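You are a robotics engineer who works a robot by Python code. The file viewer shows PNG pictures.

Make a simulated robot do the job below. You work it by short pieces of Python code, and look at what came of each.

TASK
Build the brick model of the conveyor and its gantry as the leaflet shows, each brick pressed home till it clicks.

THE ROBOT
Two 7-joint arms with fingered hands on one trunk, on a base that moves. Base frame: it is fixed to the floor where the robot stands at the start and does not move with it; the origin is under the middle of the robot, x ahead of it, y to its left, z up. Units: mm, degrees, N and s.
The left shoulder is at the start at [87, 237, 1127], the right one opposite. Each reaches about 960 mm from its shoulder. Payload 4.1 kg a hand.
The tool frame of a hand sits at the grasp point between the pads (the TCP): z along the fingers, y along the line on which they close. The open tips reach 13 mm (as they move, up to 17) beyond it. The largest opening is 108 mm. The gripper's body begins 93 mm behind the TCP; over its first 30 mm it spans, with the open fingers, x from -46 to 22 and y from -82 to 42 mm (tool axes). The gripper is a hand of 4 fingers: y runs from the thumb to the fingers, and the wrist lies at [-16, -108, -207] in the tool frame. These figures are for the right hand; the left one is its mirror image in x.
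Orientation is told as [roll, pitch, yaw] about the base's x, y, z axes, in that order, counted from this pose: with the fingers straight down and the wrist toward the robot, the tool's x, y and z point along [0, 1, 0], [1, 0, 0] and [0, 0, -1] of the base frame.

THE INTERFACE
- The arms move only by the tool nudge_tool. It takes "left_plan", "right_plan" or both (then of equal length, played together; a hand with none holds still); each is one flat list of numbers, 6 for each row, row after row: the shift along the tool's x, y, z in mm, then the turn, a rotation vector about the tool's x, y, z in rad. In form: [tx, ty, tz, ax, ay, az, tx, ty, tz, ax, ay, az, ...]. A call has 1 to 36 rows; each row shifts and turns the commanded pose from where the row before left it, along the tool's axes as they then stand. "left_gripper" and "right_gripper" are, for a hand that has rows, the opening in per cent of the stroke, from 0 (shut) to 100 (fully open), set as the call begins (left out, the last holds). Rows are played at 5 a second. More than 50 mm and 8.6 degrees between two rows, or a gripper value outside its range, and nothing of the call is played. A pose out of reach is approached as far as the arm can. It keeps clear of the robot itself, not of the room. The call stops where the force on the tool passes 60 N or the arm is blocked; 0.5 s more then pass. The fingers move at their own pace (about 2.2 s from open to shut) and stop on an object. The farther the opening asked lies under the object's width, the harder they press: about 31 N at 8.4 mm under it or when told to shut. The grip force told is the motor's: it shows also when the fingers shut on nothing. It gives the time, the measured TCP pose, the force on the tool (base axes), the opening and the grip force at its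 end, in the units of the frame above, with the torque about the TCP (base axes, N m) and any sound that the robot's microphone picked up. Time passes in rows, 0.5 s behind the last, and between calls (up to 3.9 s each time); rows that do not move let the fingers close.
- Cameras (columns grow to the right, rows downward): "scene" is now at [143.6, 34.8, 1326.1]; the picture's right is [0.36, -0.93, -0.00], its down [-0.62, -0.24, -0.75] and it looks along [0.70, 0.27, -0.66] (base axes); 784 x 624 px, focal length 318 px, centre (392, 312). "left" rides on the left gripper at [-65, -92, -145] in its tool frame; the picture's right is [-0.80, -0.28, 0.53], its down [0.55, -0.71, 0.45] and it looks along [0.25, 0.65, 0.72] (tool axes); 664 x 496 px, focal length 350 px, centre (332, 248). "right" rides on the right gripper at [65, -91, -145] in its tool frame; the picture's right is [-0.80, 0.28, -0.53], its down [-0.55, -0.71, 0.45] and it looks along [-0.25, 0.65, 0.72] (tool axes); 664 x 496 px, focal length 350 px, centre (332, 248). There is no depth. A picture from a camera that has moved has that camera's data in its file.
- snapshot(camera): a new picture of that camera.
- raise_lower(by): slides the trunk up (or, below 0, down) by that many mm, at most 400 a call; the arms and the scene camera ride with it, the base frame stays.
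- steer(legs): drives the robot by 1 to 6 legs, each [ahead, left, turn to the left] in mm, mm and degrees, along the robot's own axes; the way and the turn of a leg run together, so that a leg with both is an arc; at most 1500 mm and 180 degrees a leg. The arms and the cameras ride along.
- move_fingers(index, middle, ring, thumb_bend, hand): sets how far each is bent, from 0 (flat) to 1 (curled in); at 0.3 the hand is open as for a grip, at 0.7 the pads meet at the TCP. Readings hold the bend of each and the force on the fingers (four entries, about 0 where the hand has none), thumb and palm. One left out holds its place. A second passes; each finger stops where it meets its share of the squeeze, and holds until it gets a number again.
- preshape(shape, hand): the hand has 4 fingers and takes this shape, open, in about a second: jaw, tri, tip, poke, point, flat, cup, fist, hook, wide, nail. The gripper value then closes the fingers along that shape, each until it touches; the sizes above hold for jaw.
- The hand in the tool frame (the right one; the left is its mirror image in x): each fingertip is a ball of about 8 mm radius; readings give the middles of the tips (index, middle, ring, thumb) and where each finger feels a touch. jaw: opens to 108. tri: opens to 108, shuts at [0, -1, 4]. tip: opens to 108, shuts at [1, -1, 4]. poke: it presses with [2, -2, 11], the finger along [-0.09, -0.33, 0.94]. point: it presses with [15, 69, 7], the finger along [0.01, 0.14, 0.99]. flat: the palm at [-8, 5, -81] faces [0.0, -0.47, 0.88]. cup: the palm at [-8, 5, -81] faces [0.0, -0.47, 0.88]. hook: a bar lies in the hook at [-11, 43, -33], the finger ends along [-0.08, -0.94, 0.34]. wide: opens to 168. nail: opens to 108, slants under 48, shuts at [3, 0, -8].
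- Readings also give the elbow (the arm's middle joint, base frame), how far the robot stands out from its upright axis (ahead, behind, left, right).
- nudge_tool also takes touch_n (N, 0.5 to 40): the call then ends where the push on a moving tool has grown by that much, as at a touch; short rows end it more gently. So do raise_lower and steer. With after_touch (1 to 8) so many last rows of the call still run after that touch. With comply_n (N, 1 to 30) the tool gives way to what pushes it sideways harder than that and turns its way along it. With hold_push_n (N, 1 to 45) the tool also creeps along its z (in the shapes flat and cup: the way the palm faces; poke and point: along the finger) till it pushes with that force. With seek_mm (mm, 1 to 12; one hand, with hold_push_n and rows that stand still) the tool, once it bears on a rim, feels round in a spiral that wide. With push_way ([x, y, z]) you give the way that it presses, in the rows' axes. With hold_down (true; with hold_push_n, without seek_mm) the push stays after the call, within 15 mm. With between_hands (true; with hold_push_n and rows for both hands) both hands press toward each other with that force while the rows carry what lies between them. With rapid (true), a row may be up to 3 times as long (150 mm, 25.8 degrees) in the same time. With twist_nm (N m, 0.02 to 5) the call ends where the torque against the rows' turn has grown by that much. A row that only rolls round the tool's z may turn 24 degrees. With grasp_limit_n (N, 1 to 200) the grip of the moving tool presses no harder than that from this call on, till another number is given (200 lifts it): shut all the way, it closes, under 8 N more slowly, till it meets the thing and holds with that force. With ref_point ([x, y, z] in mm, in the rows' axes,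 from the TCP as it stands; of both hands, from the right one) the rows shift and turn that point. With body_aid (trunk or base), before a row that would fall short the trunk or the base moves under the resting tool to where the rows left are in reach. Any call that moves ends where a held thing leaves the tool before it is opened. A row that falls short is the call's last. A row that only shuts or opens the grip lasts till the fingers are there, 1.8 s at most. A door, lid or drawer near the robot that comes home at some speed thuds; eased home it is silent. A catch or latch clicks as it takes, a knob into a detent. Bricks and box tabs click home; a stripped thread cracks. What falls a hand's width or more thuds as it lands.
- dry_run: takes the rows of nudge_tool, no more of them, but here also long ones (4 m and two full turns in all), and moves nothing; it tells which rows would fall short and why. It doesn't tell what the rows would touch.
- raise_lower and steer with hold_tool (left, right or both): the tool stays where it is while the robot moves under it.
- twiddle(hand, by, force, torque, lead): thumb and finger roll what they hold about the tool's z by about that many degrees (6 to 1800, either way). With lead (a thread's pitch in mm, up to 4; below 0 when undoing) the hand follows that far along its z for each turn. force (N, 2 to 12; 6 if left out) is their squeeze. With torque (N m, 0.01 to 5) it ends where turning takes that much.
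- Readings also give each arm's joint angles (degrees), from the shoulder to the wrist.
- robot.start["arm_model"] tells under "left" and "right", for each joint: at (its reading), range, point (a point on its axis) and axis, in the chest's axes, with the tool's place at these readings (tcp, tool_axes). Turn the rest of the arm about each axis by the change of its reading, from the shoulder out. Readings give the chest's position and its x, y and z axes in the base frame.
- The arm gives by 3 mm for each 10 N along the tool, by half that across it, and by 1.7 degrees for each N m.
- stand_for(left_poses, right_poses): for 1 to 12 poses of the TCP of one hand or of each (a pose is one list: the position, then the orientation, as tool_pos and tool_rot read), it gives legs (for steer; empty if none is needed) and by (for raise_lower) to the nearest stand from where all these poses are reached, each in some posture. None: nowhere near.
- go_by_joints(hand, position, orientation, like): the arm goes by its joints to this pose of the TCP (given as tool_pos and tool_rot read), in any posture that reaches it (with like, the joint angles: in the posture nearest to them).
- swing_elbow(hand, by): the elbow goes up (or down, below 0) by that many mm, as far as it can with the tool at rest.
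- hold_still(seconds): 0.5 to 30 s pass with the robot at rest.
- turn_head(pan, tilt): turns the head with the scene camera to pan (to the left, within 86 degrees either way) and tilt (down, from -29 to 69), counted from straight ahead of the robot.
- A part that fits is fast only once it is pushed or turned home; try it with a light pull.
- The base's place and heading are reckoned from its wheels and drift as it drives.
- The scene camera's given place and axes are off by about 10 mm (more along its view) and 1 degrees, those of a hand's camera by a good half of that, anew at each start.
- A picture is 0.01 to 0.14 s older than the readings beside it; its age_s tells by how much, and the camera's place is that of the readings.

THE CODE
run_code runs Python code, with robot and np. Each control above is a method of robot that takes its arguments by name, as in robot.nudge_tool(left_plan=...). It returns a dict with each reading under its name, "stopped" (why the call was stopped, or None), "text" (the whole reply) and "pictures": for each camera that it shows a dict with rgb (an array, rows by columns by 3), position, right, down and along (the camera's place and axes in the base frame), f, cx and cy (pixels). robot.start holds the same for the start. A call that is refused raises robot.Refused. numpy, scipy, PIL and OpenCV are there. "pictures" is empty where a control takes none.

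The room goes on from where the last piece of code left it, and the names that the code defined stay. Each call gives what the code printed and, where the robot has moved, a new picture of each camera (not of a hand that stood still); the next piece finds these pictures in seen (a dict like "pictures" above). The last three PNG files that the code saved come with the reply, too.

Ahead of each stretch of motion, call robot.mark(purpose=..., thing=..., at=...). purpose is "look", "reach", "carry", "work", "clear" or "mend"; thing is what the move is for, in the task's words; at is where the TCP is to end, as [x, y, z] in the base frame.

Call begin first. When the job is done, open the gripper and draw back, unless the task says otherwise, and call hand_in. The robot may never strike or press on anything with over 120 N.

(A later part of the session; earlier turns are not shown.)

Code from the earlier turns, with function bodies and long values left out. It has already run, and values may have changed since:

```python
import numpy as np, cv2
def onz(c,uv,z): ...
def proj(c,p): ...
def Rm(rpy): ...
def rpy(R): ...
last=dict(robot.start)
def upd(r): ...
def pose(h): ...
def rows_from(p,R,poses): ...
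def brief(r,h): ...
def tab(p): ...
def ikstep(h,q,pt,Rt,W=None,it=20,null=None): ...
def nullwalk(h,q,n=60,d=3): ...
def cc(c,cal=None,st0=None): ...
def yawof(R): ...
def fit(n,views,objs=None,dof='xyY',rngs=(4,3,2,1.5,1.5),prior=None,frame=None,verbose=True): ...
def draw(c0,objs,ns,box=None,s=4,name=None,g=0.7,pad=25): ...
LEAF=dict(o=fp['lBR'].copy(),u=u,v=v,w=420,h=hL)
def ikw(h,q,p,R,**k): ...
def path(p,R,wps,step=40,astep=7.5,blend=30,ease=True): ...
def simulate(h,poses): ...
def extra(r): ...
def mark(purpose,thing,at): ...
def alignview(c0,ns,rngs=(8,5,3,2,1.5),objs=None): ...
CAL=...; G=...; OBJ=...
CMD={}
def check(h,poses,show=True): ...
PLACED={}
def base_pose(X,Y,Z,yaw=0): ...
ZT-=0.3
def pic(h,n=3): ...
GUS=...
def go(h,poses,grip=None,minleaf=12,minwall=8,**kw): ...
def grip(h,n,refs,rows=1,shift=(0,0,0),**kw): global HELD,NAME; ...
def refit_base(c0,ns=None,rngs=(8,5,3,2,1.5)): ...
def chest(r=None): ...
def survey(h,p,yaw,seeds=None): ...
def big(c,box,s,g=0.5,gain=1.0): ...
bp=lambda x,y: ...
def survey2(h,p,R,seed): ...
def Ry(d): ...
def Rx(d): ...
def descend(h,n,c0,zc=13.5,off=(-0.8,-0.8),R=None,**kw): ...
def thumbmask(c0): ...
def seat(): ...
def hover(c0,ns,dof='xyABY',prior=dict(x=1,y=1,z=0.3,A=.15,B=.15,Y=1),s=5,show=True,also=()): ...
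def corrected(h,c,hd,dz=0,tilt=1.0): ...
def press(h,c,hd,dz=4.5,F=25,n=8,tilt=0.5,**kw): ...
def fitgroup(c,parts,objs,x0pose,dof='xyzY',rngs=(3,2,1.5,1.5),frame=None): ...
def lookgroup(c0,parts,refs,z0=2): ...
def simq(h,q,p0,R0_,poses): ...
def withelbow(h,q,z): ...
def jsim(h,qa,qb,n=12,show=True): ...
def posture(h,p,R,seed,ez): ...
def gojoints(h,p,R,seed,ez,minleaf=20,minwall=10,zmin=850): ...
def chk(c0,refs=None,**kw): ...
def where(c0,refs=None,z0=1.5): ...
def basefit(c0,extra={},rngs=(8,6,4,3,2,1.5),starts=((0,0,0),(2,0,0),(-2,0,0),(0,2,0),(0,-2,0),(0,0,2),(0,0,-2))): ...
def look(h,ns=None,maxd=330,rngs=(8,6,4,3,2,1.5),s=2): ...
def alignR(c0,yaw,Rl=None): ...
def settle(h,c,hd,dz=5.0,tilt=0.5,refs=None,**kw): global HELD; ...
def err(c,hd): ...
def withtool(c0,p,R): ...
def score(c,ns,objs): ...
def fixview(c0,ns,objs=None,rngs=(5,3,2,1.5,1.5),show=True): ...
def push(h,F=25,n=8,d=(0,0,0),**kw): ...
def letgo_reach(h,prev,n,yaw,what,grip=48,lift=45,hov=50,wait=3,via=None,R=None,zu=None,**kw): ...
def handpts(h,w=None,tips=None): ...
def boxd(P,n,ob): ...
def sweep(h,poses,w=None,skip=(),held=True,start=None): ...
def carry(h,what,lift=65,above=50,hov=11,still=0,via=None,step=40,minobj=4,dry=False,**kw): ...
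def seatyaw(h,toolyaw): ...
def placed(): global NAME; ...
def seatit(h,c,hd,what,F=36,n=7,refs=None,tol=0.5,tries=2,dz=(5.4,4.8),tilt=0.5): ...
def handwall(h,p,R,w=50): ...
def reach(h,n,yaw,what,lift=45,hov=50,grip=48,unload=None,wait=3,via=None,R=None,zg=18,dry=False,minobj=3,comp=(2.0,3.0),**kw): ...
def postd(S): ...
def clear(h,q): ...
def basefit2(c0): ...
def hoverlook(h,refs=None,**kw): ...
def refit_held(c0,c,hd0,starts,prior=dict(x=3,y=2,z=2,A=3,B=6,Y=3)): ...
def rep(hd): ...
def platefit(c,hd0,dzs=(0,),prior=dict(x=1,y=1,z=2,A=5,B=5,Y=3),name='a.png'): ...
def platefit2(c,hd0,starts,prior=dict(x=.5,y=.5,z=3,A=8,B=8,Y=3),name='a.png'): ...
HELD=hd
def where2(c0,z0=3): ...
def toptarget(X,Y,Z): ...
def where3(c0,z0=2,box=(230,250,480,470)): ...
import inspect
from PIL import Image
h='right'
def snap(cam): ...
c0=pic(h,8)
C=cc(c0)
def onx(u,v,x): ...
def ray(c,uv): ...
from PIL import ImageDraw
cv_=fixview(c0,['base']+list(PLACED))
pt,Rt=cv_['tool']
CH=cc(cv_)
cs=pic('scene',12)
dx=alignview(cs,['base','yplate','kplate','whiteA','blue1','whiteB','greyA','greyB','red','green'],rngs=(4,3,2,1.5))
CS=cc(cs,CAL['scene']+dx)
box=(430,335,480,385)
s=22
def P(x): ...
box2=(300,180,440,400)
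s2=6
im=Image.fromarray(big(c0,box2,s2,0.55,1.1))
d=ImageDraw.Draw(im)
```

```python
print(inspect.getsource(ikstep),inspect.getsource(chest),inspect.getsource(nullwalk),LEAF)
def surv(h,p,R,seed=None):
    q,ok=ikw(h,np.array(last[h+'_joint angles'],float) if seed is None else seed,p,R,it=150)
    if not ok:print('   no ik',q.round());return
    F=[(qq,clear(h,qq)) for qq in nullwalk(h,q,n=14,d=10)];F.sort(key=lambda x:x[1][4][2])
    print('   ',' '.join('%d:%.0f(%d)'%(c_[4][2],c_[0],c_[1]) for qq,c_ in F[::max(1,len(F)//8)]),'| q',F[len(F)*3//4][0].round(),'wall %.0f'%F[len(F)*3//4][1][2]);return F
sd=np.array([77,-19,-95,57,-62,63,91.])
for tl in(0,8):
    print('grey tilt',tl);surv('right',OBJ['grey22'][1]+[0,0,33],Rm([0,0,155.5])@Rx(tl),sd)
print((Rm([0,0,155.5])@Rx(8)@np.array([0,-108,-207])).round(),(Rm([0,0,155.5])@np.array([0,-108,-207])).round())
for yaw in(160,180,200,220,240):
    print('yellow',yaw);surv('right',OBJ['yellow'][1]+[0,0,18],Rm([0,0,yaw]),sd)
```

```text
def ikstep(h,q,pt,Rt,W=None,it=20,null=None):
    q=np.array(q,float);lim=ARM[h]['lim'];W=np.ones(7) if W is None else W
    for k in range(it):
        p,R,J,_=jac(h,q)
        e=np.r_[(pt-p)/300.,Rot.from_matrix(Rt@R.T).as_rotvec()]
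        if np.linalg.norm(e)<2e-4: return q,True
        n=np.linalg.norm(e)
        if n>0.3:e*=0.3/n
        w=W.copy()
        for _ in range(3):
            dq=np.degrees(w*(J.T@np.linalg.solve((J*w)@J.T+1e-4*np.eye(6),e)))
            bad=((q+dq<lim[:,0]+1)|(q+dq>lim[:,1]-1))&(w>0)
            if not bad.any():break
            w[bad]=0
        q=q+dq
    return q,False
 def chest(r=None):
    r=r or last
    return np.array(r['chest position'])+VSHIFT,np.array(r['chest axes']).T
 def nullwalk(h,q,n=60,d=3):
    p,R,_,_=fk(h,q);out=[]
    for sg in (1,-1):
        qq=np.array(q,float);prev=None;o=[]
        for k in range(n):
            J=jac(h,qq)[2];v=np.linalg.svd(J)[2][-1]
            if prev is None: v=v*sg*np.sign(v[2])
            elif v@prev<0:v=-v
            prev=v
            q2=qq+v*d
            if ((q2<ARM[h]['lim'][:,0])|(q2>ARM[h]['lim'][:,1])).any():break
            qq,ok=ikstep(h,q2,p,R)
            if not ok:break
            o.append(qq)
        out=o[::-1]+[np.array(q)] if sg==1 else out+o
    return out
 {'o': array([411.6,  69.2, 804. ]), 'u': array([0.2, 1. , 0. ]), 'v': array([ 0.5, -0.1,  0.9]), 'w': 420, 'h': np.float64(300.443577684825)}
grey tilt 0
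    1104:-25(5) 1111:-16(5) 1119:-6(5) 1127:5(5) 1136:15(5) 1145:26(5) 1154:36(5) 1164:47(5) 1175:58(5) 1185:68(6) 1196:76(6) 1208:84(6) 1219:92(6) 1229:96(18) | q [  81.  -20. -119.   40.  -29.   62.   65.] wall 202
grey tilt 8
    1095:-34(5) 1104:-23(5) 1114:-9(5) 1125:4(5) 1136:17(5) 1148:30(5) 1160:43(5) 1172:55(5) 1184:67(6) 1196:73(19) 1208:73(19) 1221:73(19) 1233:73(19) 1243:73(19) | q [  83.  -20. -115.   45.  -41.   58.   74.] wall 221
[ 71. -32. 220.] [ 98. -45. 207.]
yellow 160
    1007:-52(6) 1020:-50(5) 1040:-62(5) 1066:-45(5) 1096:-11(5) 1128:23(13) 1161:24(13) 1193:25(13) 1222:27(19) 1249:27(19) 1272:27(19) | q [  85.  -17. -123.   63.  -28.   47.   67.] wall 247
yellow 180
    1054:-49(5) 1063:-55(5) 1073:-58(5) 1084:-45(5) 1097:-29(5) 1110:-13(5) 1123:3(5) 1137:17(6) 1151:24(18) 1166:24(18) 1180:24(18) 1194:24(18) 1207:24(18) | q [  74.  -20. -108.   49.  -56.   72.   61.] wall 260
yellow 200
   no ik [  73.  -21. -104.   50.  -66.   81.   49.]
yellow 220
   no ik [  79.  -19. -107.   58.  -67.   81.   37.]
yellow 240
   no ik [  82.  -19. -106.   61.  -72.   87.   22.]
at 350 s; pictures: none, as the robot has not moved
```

```python
Tq=Rx(-8)
for ln in(0,-6):
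    print('grey lean',ln);surv('right',OBJ['grey22'][1]+[0,0,33],Rm([0,0,155.5])@Ry(ln)@Tq,sd)
ps=OBJ['slope'][1]+[4,0,17];pg=OBJ['grey22'][1]+[0,0,36];pz=base_pose(-44,-64,36)[1]
def trial(wps,step=48):
    poses=path(*CMD[h],wps,step=step,astep=8.4);o=simulate(h,poses)
    for x,(p,R) in zip(o,poses):print(p.round(),rpy(R).round(),x[0],'leaf %.0f(%d) wall %.0f'%x[1:4],'elbow',x[5].round(),x[6].round())
    for k in range(0,1):
        d=robot.dry_run(right_plan=rows_from(*CMD[h],poses[:36]));print(d['text'][:700])
Rs=Rm([0,0,91.2])@Tq;Rg=Rm([0,0,155.5])@Tq
trial([(np.array([720,-5,960.]),Rs),(ps+[0,0,100],Rs),(ps,Rs),(ps+[0,0,110],Rs),(np.array([800,330,900.]),Rm([0,0,125])@Tq),(pg+[20,0,45],Rg),(pg,Rg)])
```

```text
grey lean 0
    1129:3(5) 1134:9(5) 1139:15(5) 1146:23(5) 1153:31(5) 1161:40(5) 1170:49(5) 1177:57(5) 1185:64(6) 1194:70(6) | q [  78.  -22. -123.   33.  -18.   69.   57.] wall 186
grey lean -6
    1076:-55(5) 1087:-41(5) 1100:-21(5) 1116:-0(5) 1134:21(5) 1154:43(5) 1176:65(5) 1199:84(6) 1223:93(18) 1244:93(18) | q [  82.  -18. -125.   44.  -11.   59.   50.] wall 195
[707.  -2. 906.] [-9. -2. 84.] True leaf 123(19) wall 168 elbow [ 487. -288. 1321.] [  68.   74. -113.  108.  -34.   19.   71.]
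[715.  -4. 939.] [-3. -5. 89.] True leaf 138(18) wall 129 elbow [ 493. -286. 1332.] [  71.   74. -111.  104.  -29.   33.   70.]
[736. -10. 952.] [ 0. -8. 91.] True leaf 164(18) wall 88 elbow [ 511. -277. 1330.] [  72.   71. -110.   97.  -25.   43.   68.]
[776. -21. 935.] [ 0. -8. 91.] True leaf 208(18) wall 46 elbow [ 536. -263. 1311.] [  71.   66. -109.   87.  -22.   47.   66.]
[807. -30. 910.] [ 0. -8. 91.] True leaf 228(2) wall 13 elbow [ 558. -247. 1286.] [  69.   61. -108.   78.  -20.   51.   63.]
[811. -31. 866.] [ 0. -8. 91.] True leaf 213(3) wall 8 elbow [ 567. -235. 1254.] [  65.   56. -108.   72.  -18.   51.   59.]
[811. -31. 834.] [ 0. -8. 91.] True leaf 197(3) wall 7 elbow [ 570. -225. 1229.] [  62.   53. -108.   67.  -17.   51.   56.]
[811. -31. 863.] [ 0. -8. 91.] True leaf 211(3) wall 8 elbow [ 567. -234. 1252.] [  65.   56. -108.   71.  -18.   51.   59.]
[811. -30. 909.] [ 0. -8. 91.] True leaf 227(2) wall 9 elbow [ 561. -244. 1284.] [  69.   60. -108.   77.  -19.   51.   62.]
[810.  -4. 927.] [ 0. -8. 94.] True leaf 229(2) wall 10 elbow [ 570. -239. 1296.] [  72.   59. -109.   80.  -21.   51.   65.]
[809.  42. 923.] [ 0. -8. 98.] True leaf 214(19) wall 23 elbow [ 592. -221. 1292.] [  73.   55. -109.   81.  -22.   49.   66.]
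[807.  88. 919.] [ -0.  -8. 102.] True leaf 202(19) wall 35 elbow [ 615. -198. 1287.] [  75.   51. -110.   81.  -24.   48.   67.]
[806. 134. 916.] [  0.  -8. 107.] True leaf 198(19) wall 61 elbow [ 638. -171. 1282.] [  76.   45. -110.   81.  -24.   48.   68.]
[805. 180. 912.] [ -0.  -8. 111.] True leaf 186(3) wall 63 elbow [ 660. -139. 1276.] [  77.   40. -110.   79.  -25.   48.   69.]
[803. 226. 908.] [  0.  -8. 115.] True leaf 173(3) wall 62 elbow [ 679. -102. 1269.] [  78.   33. -111.   76.  -25.   49.   70.]
[802. 272. 905.] [  0.  -8. 120.] True leaf 162(3) wall 61 elbow [ 695.  -61. 1261.] [  79.   27. -111.   72.  -25.   50.   70.]
[799. 317. 901.] [  0.  -8. 124.] True leaf 149(21) wall 61 elbow [ 706.  -17. 1252.] [  80.   20. -111.   67.  -24.   53.   69.]
[784. 360. 898.] [  0.  -8. 129.] True leaf 126(21) wall 72 elbow [ 712.   23. 1246.] [  81.   14. -111.   64.  -24.   55.   68.]
[762. 400. 894.] [  0.  -8. 135.] True leaf 107(21) wall 90 elbow [ 713.   64. 1240.] [  82.    8. -112.   61.  -25.   57.   68.]
[741. 441. 891.] [  0.  -8. 141.] True leaf 103(21) wall 109 elbow [ 709.  108. 1233.] [  82.    1. -112.   56.  -25.   60.   66.]
[719. 481. 888.] [ -0.  -8. 147.] True leaf 96(18) wall 131 elbow [ 698.  155. 1224.] [  83.   -6. -113.   50.  -24.   64.   64.]
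[697. 522. 884.] [ -0.  -8. 153.] True leaf 95(18) wall 154 elbow [ 677.  206. 1212.] [  82.  -15. -114.   41.  -23.   69.   62.]
[677. 539. 859.] [  0.  -8. 156.] True leaf 71(5) wall 175 elbow [ 656.  233. 1189.] [  79.  -20. -117.   34.  -23.   71.   59.]
[668. 539. 838.] [  0.  -8. 156.] True leaf 54(5) wall 185 elbow [ 648.  236. 1174.] [  77.  -21. -119.   33.  -23.   70.   58.]
every row is in reach
right fingertips at the last pose, as now bent (base frame): [[647.0, 538.0, 837.0], [655.0, 556.0, 837.0], [692.0, 559.0, 907.0], [689.0, 531.0, 831.0]]
at 350 s; pictures: scene
```

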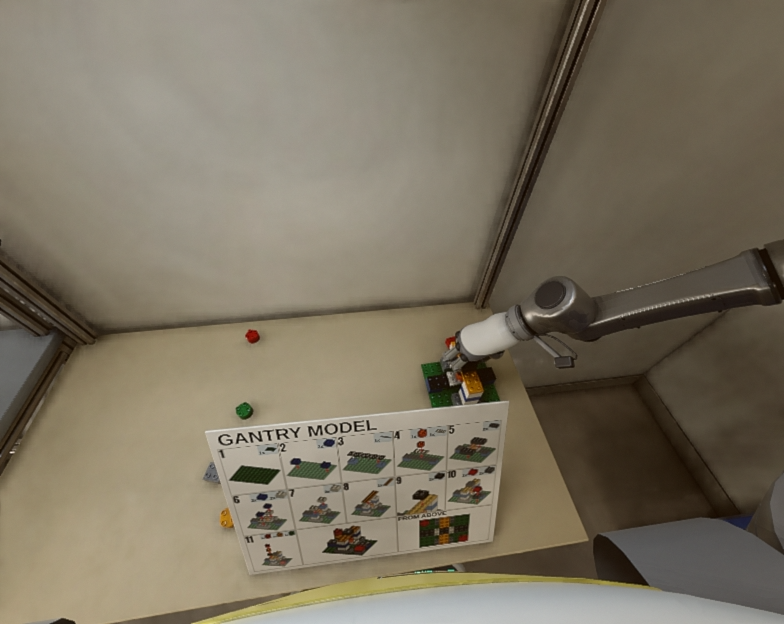

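```python
p0,R0=CMD[h];pm=pose(h)[0];print(p0,pm)
q=np.r_[p0[:2]+[1.0,2.5],pm[2]+2.5]
RL=Ry(-7)@Rx(-8)
Rs=Rm([0,0,91.2])@RL
mark('clear','black 2x2 brick',q+[20,-5,45])
poses=path(q,R0,[(q+[0,0,32],R0),(q+[20,-5,45],R0)],step=30,blend=12)
sweep(h,poses,w=48,start=(q,R0))
go(h,[(q,R0)]*3+poses,grip=45)
ps=OBJ['slope'][1]+OBJ['slope'][0]@np.array([2,0,17])
mark('reach','red slope brick',ps)
r=upd(robot.preshape(shape='tip',hand=h));brief(r,h);extra(r);print(r['right_fingertips'],r['right_bend'])
p0,R0=CMD[h];poses=path(p0,R0,[(np.r_[ps[:2],p0[2]-5],Rs),(ps+[0,0,45],Rs)],blend=30)
sweep(h,poses,w=60);check(h,poses)
```

```text
[702.6  -1.6 889. ] [703.5   1.2 901.5]
   sweep: 4 black | 6 black | 21 black
rows 6 ik True leaf 106 (row 3, part 19) wall 167 end elbow [ 489. -286. 1361.] q [  78.   76. -118.  112.  -36.   16.   77.] | short: None
t 351.5 stop: None | right pos [722.9, -4.4, 947.9] rot [-11.5, -0.1, 82.4] F [-0.3, -0.4, 0.5] T [0.0, 0.03, 0.02] w 49.3 gf 0.0
   real clear [119.  19. 169.] elbow [486.6, -290.6, 1359.8] q [78.0, 76.5, -119.0, 113.2, -36.5, 15.6, 77.2]
t 352.4 stop: None | right pos [722.7, -4.3, 947.8] rot [-11.6, 0.0, 82.4] F [0.8, -0.4, 0.0] T [0.02, -0.01, 0.01] w 104.5 gf 0.1
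[[0.3, 59.9, 4.5], [-10.1, -3.9, -47.6], [-28.0, -7.7, -59.8], [-7.1, -60.6, 2.5]] [0.3, 0.91, 0.95, 0.29]
   sweep: 28 black | 31 black | 40 yplate | 28 yplate | 18 yplate | 14 yplate
rows 6 ik True leaf 139 (row 0, part 19) wall 33 end elbow [ 547. -253. 1253.] q [  63.   60. -105.   78.  -19.   44.   53.] | short: None
at 352 s; pictures: scene, right
```

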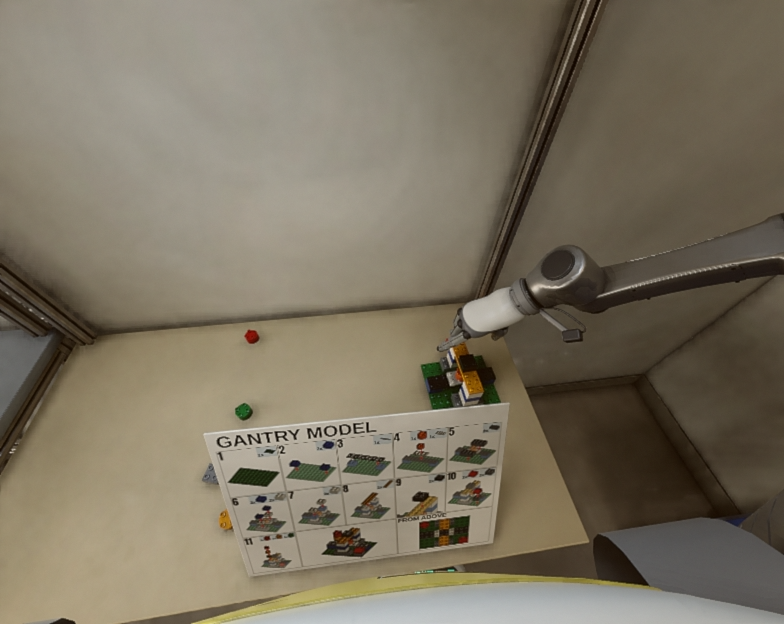

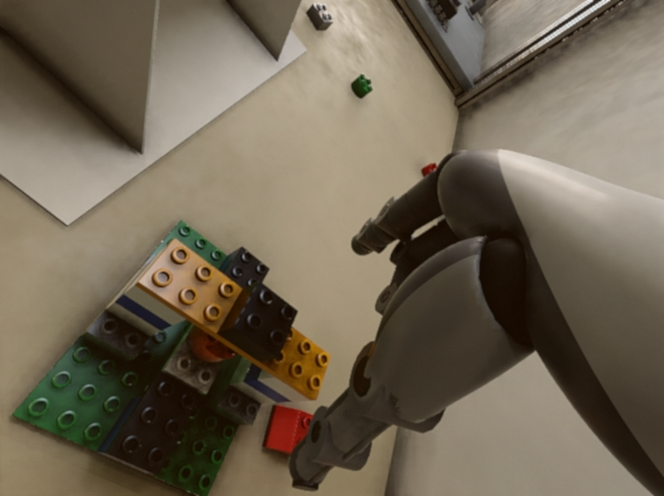

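```python
c0=pic(h,8);refit_base(c0);fit('slope',[c0],rngs=(4,3,2,1.5))
Image.fromarray(big(c0,(340,170,470,340),7,0.5,1.1)).save('a.png')
CH=cc(c0);pt,Rt=c0['tool']
def onx(uv,x):
    o,d=ray(CH,uv);o=Rt.T@(o-pt);d=Rt.T@d;return (o+d*(x-o[0])/d[0]).round(1).tolist()
for uv in[(398,252),(383,300)]:print([onx(uv,x) for x in(-3,-1,1)])
for uv in[(385,209),(365,228)]:print([onx(uv,x) for x in(10,12,14,16)])
draw(c0,OBJ,['base','slope']+list(PLACED),box=(0,200,400,496),s=3,name='b.png')
```

```text
base moved [0.53, 0.06, 0.0] turn 0.53 now [703.8  -1.8 801.8] -7.89
slope moved {'x': -1.07, 'y': -3.53, 'Y': -1.4} at [805.82, -34.65, 801.77] yaw -0.2 inl 0.64 n 91
[[-3.0, 32.8, -35.1], [-1.0, 29.3, -38.3], [1.0, 25.9, -41.4]]
[[-3.0, 4.4, -32.0], [-1.0, 1.7, -35.2], [1.0, -0.9, -38.5]]
[[10.0, 56.0, -33.6], [12.0, 50.9, -37.6], [14.0, 45.9, -41.5], [16.0, 40.9, -45.4]]
[[10.0, 53.1, -16.7], [12.0, 48.2, -21.2], [14.0, 43.3, -25.7], [16.0, 38.3, -30.2]]
at 352 s; pictures: a.png, b.png
```

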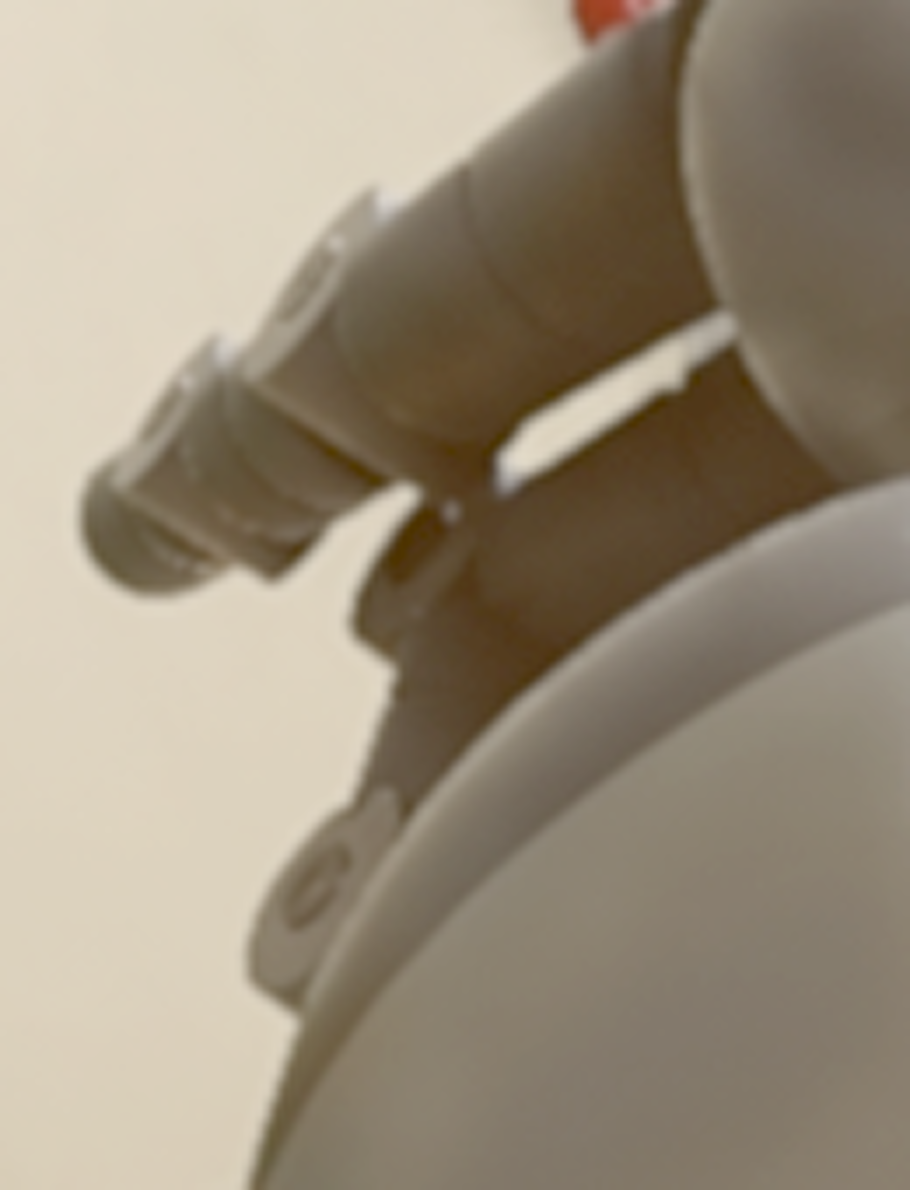

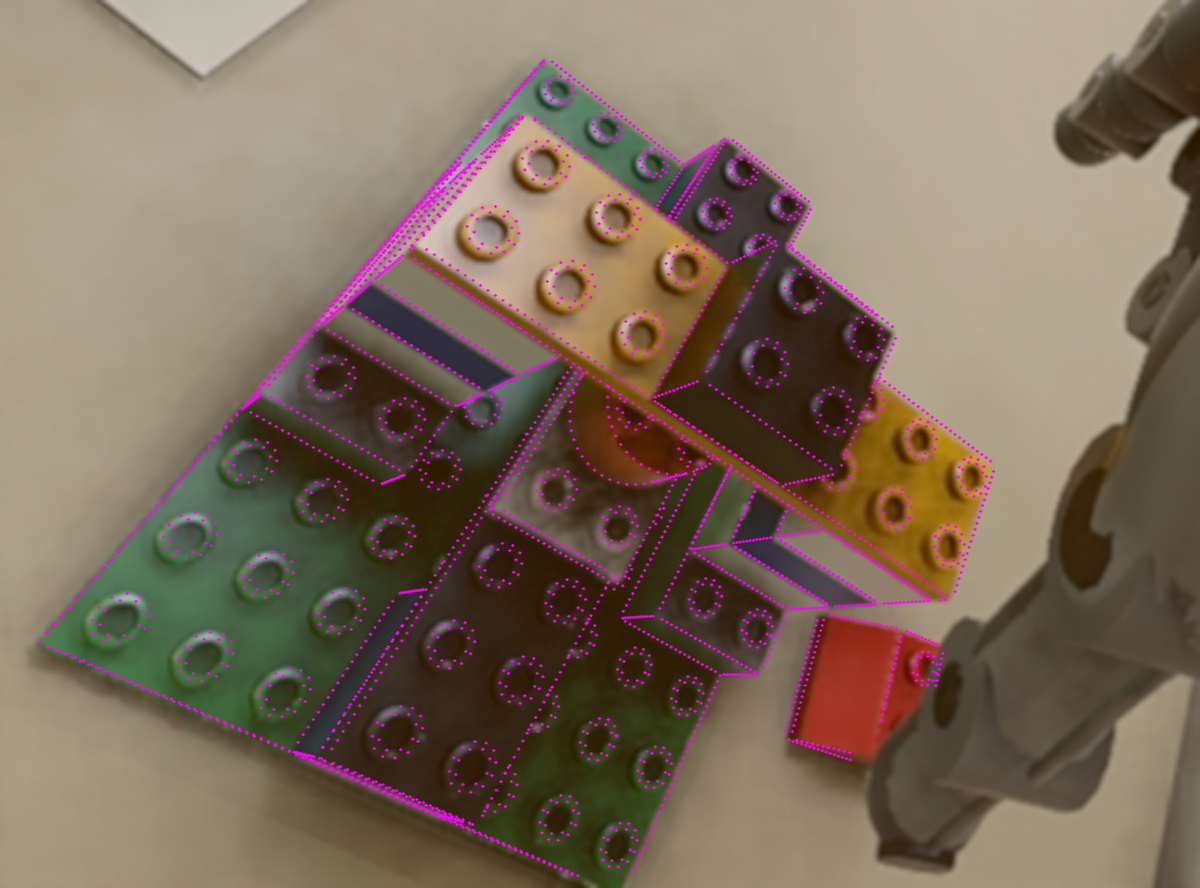

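```python
def handpts(h,w=None,tips=None):
    s=1 if h=='right' else -1;tp=np.array(last[h+'_fingertips'],float) if tips is None else np.array(tips,float);P=[];rr=[];tip=last[h+'_shape'] in('tip','nail')
    if w is not None:
        tp=np.array([[(0.5 if tip else 9)*s,w/2+8,4],[-10*s,-4,-47] if tip else [-9.5*s,w/2+8,4],[-27*s,-6,-62],[(-w*0.06)*s,-w/2-8,3]])
    elif last[h+'_finger_force']>10:
        tp[:2,1]+=3*(tp[:2,2]>-25);tp[3,1]-=3
    def caps(chain):
        for (a,ra),(b,rb) in zip(chain[:-1],chain[1:]):
            for t in np.linspace(0,1,5):P.append(np.array(a)*(1-t)+np.array(b)*t);rr.append(ra*(1-t)+rb*t)
    for i in range(3):
        x,y,z=tp[i];xb=s*(13,-9,-30)[i]
        if z>-25:caps([((x,y,z),8),((x*.8+xb*.2,y*.75+(14,18,14)[i],z-17),8.5),((x*.55+xb*.45,y*.5+(29.5,40,30)[i],z-39),9.5),((xb,27,-78),12)])
        else:caps([((x,y,z),8),((x,2,z+15),9),((x,31,z+11),9.5),((xb,27,-78),12)])
    x,y,z=tp[3];caps([((x,y,z+1),9),((x-s,y*.7-16,z-21),10.5),((x-s*4,y*.5-28,z-49),14),((-14*s,-45,-90),28)])
    return np.array(P),np.array(rr)
ps=OBJ['slope'][1]+OBJ['slope'][0]@np.array([2,0,17])+[0.5,1.5,0]
Rs=Rm([0,0,90.5])@RL
p0,R0=CMD[h];poses=path(p0,R0,[(np.r_[ps[:2]+[2,0],p0[2]-5],Rs),(ps+[0,0,36],Rs)],blend=30)
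sweep(h,poses,w=60)
go(h,poses,grip=42)
print(last['right_fingertips'])
c0=look(h,['slope'],rngs=(6,4,3,2,1.5))
```

```text
sweep: 30 black | 37 black | 43 yplate | 34 yplate | 23 yplate | 16 yplate
rows 6 ik True leaf 140 (row 0, part 19) wall 34 end elbow [ 546. -252. 1246.] q [  62.   60. -105.   78.  -19.   43.   53.] | short: None
t 354.1 stop: None | right pos [806.3, -35.0, 853.4] rot [-6.8, -8.0, 91.5] F [-0.1, 0.1, -1.1] T [0.03, 0.0, 0.01] w 42.1 gf 0.1
   real clear [217.   2.  36.] elbow [540.5, -253.5, 1246.4] q [61.1, 60.3, -104.2, 77.9, -19.5, 43.4, 53.1]
[[0.2, 25.0, 4.0], [-9.9, -4.1, -50.8], [-26.8, -8.3, -60.6], [-1.4, -27.3, 3.1]]
slope moved {'x': 1.64, 'y': 1.36, 'Y': -0.04} at [807.46, -33.29, 801.77] yaw -0.2 inl 0.50 n 135
at 354 s; pictures: scene, right, b.png
```

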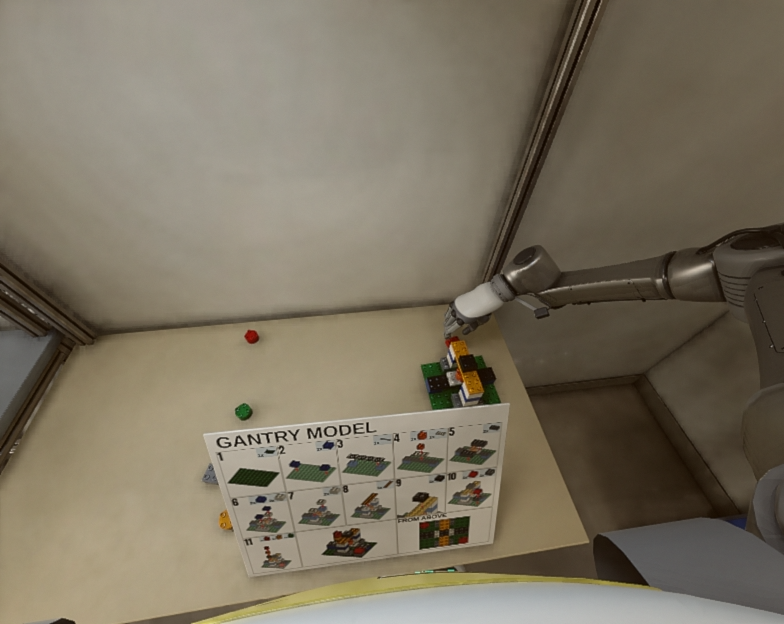

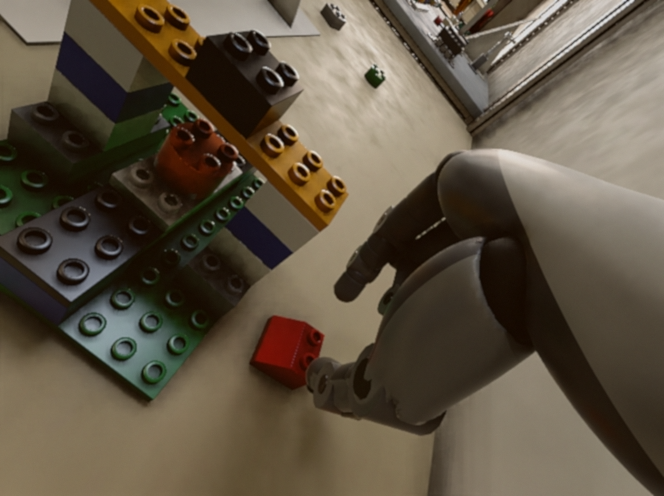

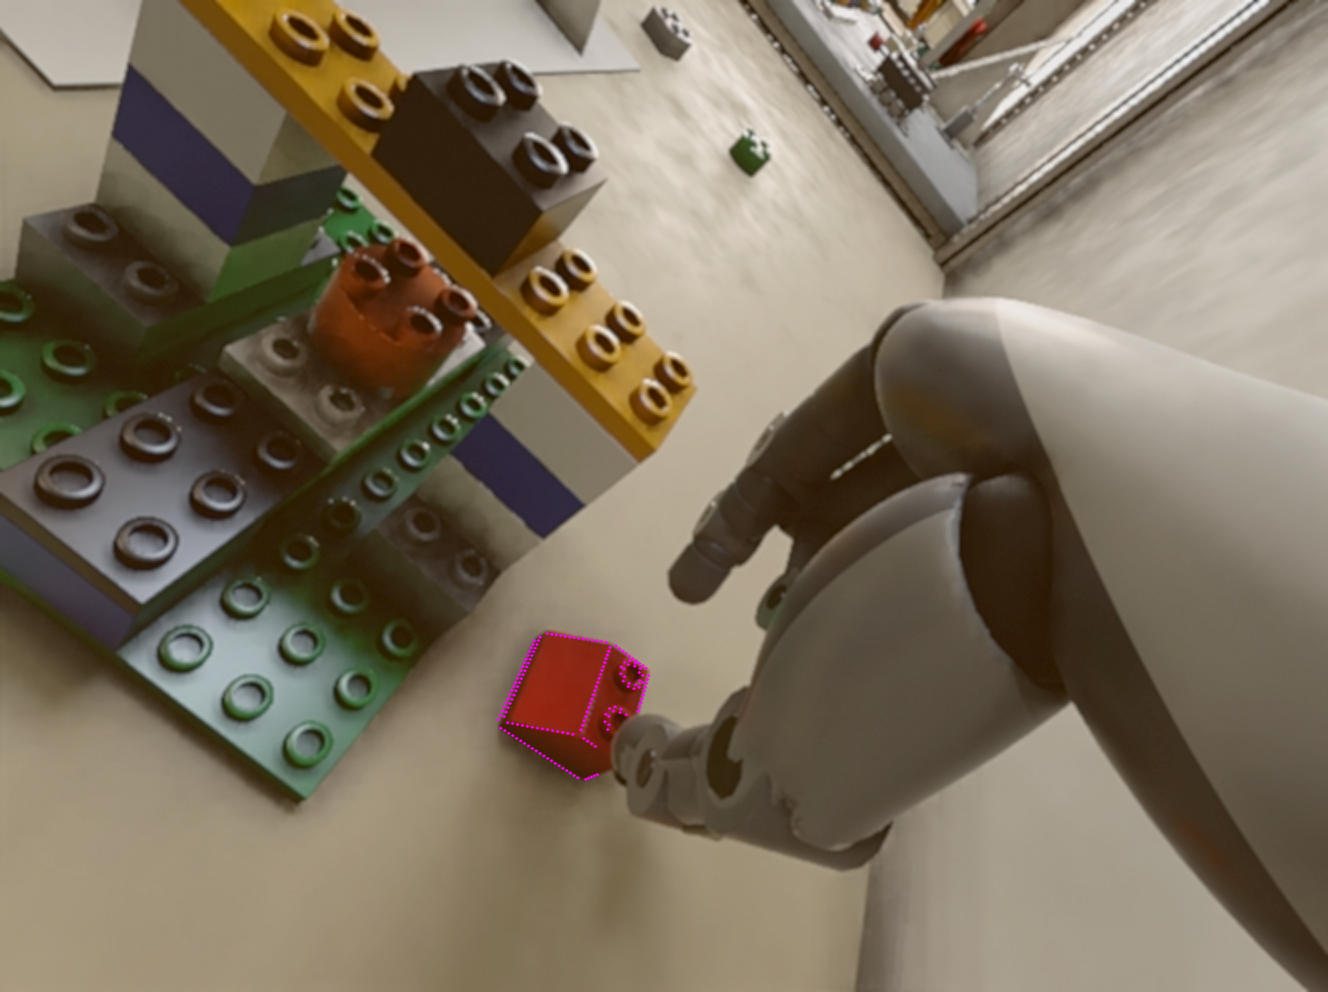

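```python
r=robot.snapshot(camera='right');print({k:r[k] for k in r if k in('right_fingertips','right_grip_width','right_tool_pos','right_tool_rot','right_bend','clock')})
c0=pic(h,8);print('tool',c0['tool'][0],rpy(c0['tool'][1]),'meas',c0['meas'][0],'cmd',c0['cmd'][0],rpy(c0['cmd'][1]))
refit_base(c0,rngs=(5,3,2,1.5))
cv_=fixview(c0,['base']+list(PLACED))
fit('slope',[cv_],rngs=(3,2,1.5,1.5))
o=dict(OBJ);fit('slope',[cv_],objs=o,dof='xyzY',rngs=(2,1.5))
draw(cv_,OBJ,['slope'],box=(235,300,340,400),s=10,name='a.png',g=0.6)
```

```text
{}
tool [807.6 -34.8 855.1] [-6.8 -8.  91.6] meas [806.3 -35.  853.4] cmd [808.3 -33.2 854.8] [-7.1 -7.9 91.5]
base moved [0.2, -0.35, 0.0] turn 0.18 now [704.   -2.1 801.8] -7.71
view [np.float64(0.46), np.float64(0.46), np.float64(0.46), np.float64(0.46), np.float64(0.46)] [806.94, -34.9, 853.53] [-6.92, -8.14, 91.62] - meas [0.64, 0.1, 0.13] - cmd [-1.38, -1.73, -1.24]
slope moved {'x': -1.41, 'y': -1.06, 'Y': -0.59} at [806.05, -34.36, 801.77] yaw -0.8 inl 0.54 n 134
slope moved {'x': -0.73, 'y': -0.87, 'z': 1.26, 'Y': -0.46} at [805.32, -35.23, 803.03] yaw -1.3 inl 0.56 n 139
at 354 s; pictures: a.png
```

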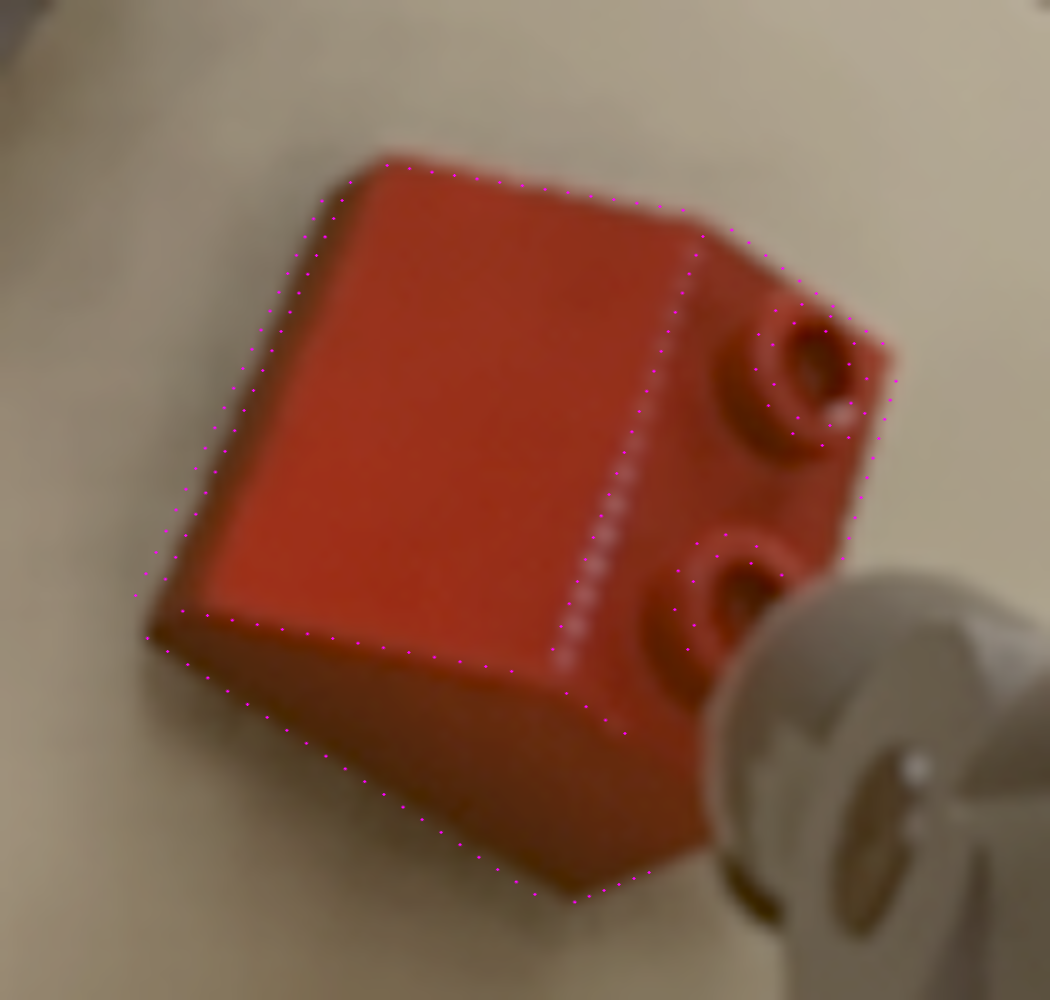

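```python
for lip in(4.8,5.6,6.4,7.2):
    G['lip']=lip;o=dict(OBJ);print(lip,end=' ');fit('slope',[cv_],objs=o,rngs=(3,2,1.5,1.5));fit('slope',[cv_],objs=o,dof='xyzY',rngs=(2,1.5))
G['lip']=6.4;fit('slope',[cv_],rngs=(3,2,1.5,1.5))
draw(cv_,OBJ,['slope'],box=(235,300,340,400),s=10,name='a.png',g=0.6)
```

```text
4.8 slope moved {'x': 0.11, 'y': -0.08, 'Y': 0.35} at [806.16, -34.44, 801.77] yaw -0.5 inl 0.59 n 129
slope moved {'x': 0.47, 'y': 0.57, 'z': -0.81, 'Y': 0.27} at [806.63, -33.86, 800.96] yaw -0.2 inl 0.61 n 130
5.6 slope moved {'x': 0.74, 'y': 0.11, 'Y': 1.1} at [806.79, -34.25, 801.77] yaw 0.3 inl 0.66 n 136
slope moved {'x': 0.83, 'y': 1.09, 'z': -1.69, 'Y': 0.36} at [807.62, -33.16, 800.08] yaw 0.6 inl 0.59 n 137
6.4 slope moved {'x': 0.65, 'y': -0.01, 'Y': 1.56} at [806.7, -34.37, 801.77] yaw 0.7 inl 0.77 n 136
slope moved {'x': 0.54, 'y': 0.87, 'z': -1.38, 'Y': 0.26} at [807.24, -33.5, 800.4] yaw 1.0 inl 0.77 n 137
7.2 slope moved {'x': 0.44, 'y': -0.19, 'Y': 1.86} at [806.49, -34.55, 801.77] yaw 1.0 inl 0.74 n 136
slope moved {'x': 0.47, 'y': 0.77, 'z': -1.19, 'Y': 0.22} at [806.96, -33.78, 800.59] yaw 1.3 inl 0.74 n 136
slope moved {'x': 0.65, 'y': -0.01, 'Y': 1.56} at [806.7, -34.37, 801.77] yaw 0.7 inl 0.77 n 136
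at 354 s; pictures: a.png
```

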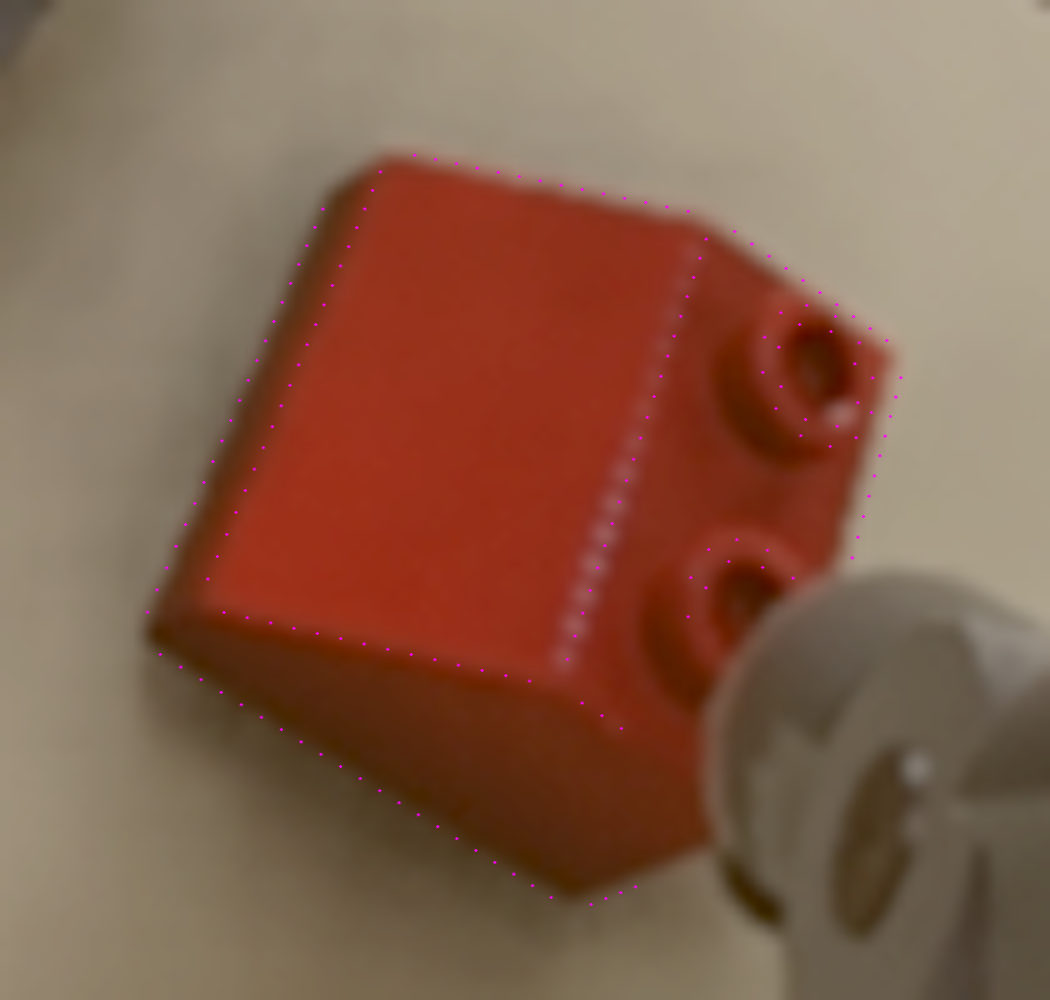

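```python
ax=np.array([1.2,46,0.9]);v=Rm([0,0,90])@RL@ax;psi=90+(yawof(OBJ['slope'][0])+90-np.degrees(np.arctan2(v[1],v[0])));Rs=Rm([0,0,psi])@RL
pt,Rt=cv_['tool'];p0,R0=CMD[h]
want=OBJ['slope'][1]+OBJ['slope'][0]@np.array([2.5,0,13.4])-Rs@np.array([-0.5,-0.8,3.5])
lag=pt-p0;print('psi',psi,'want',want,'lag',lag)
tgt=want-lag*[0.6,0.6,1.0]
poses=path(p0,R0,[(tgt,Rs)],step=14);sweep(h,poses,w=44)
go(h,poses,touch_n=6)
c0=pic(h,6);cv_=fixview(c0,['base']+list(PLACED));o=dict(OBJ);fit('slope',[cv_],objs=o,rngs=(3,2,1.5))
pt,Rt=cv_['tool'];Ro,to=o['slope']
for i in(0,3):print((Ro.T@(pt+Rt@np.array(last['right_fingertips'][i])-to)).round(1))
draw(cv_,o,['slope'],box=(270,250,400,410),s=7,name='a.png',g=0.6)
```

```text
psi 88.39242231421392 want [808.3 -34.  818.7] lag [-1.4 -1.7 -1.2]
   sweep: 11 slope | 4 slope | 3 slope | 3 slope
rows 4 ik True leaf 203 (row 3, part 3) wall 35 end elbow [ 546. -245. 1218.] q [  58.   57. -103.   74.  -18.   42.   51.] | short: None
t 355.9 stop: None | right pos [809.5, -34.0, 819.4] rot [-6.8, -7.9, 89.4] F [-0.3, 0.6, -0.3] T [0.0, 0.02, -0.02] w 44.5 gf 0.0
   real clear [204.   3.  39.] elbow [542.7, -246.4, 1217.7] q [57.6, 57.4, -103.3, 74.2, -18.2, 41.6, 51.4]
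view [np.float64(0.47), np.float64(0.47), np.float64(0.47), np.float64(0.47), np.float64(0.47)] [808.83, -34.23, 819.4] [-6.95, -7.94, 89.45] - meas [-0.67, -0.23, -0.0] - cmd [-0.27, -1.26, -0.5]
slope moved {'x': -0.03, 'y': 0.05, 'Y': 0.19} at [806.67, -34.31, 801.77] yaw 0.9 inl 0.74 n 146
[ 3.  31.3 17.9]
[  5.  -29.9  10.7]
at 356 s; pictures: scene, right, a.png
```

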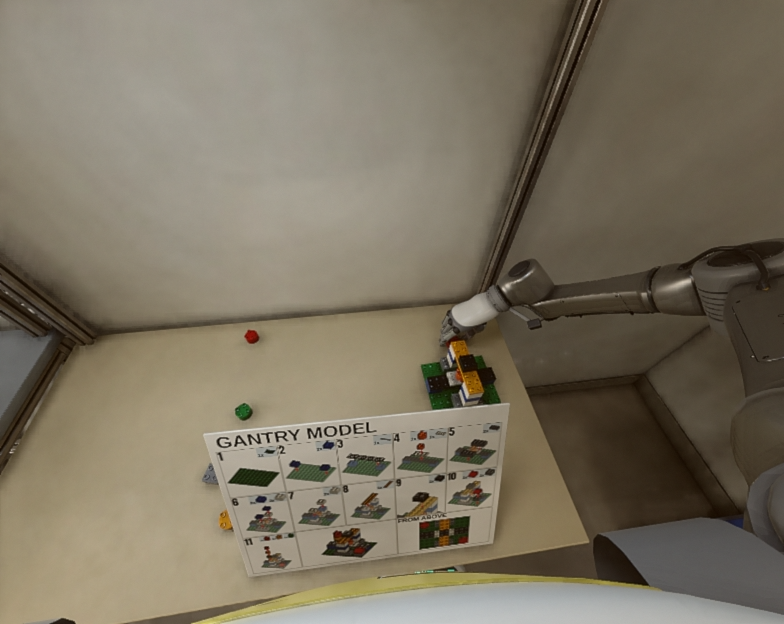

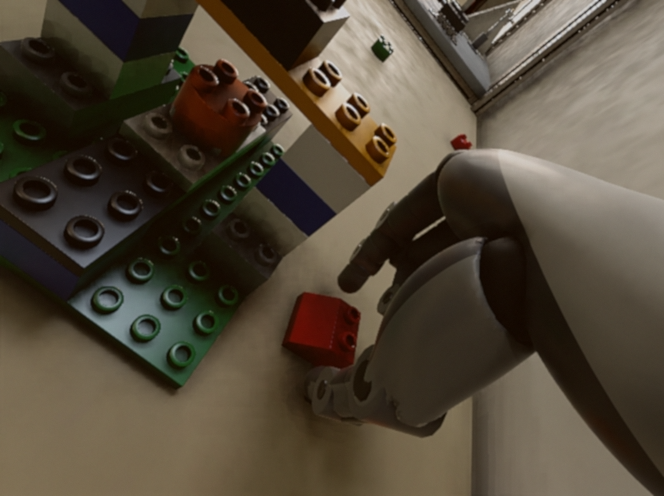

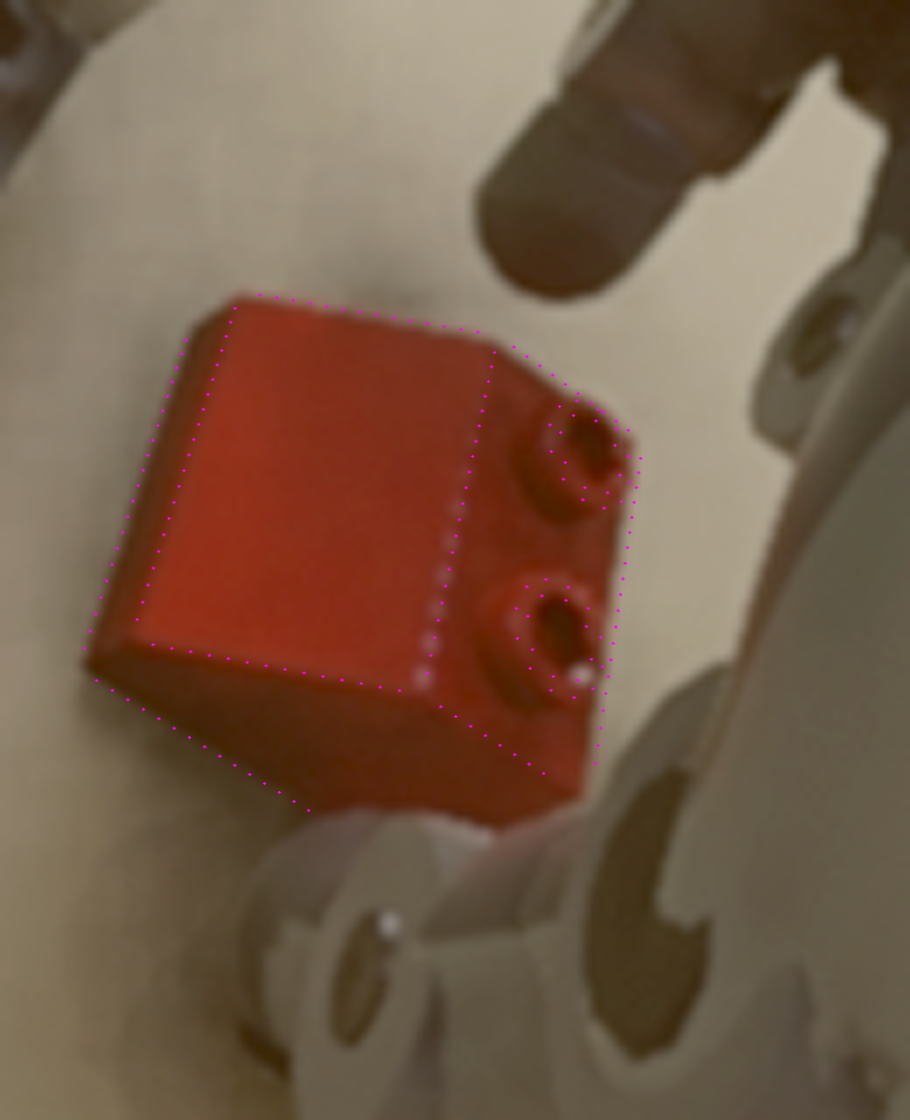

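```python
c=grip(h,'slope',['base']+list(PLACED),rows=3,shift=CMD[h][1].T@np.array([-0.5,0,-2.0]))
print(last['right_finger forces'],last['right_fingertips'],last['right_touch'])
Ro,to=HELD
for i in(0,3):print((Ro.T@(np.array(last['right_fingertips'][i])-to)).round(1))
```

```text
t 357.1 stop: None | right pos [806.8, -33.6, 818.7] rot [-6.8, -7.9, 89.3] F [-0.1, -0.1, 0.1] T [-0.04, 0.01, -0.02] w 28.5 gf 31.3
   extra: {'left_mean force': [0.13, -0.04, 0.19], 'right_mean force': [0.44, 0.34, 0.29], 'right_touch': [[-1.2, 18.4, 4.1], None, None, [-0.6, -13.5, 3.2]]}
view [np.float64(0.47), np.float64(0.47), np.float64(0.47), np.float64(0.47), np.float64(0.47)] [807.36, -34.48, 817.99] [-6.94, -7.94, 89.47] - meas [0.56, -0.88, -0.71] - cmd [-1.25, -1.52, 0.09]
slope moved {'x': -0.4, 'y': 2.91, 'Y': -1.43} at [806.3, -31.46, 801.77] yaw -0.7 inl 0.75 n 105
held at [3.07, 0.74, 16.23] turn z,y,x [179.21, 6.88, 8.0]
[14.8, 0.0, 0.0, 0.0, 14.8, 0.0] [[-0.7, 22.7, 4.0], [-10.4, -3.9, -53.2], [-27.9, -7.4, -59.9], [-1.0, -18.6, 3.0]] [[-1.2, 18.4, 4.1], None, None, [-0.6, -13.5, 3.2]]
[ 2.2 20.  15.5]
[  2.5 -21.   10.8]
at 357 s; pictures: scene, right, b.png
```

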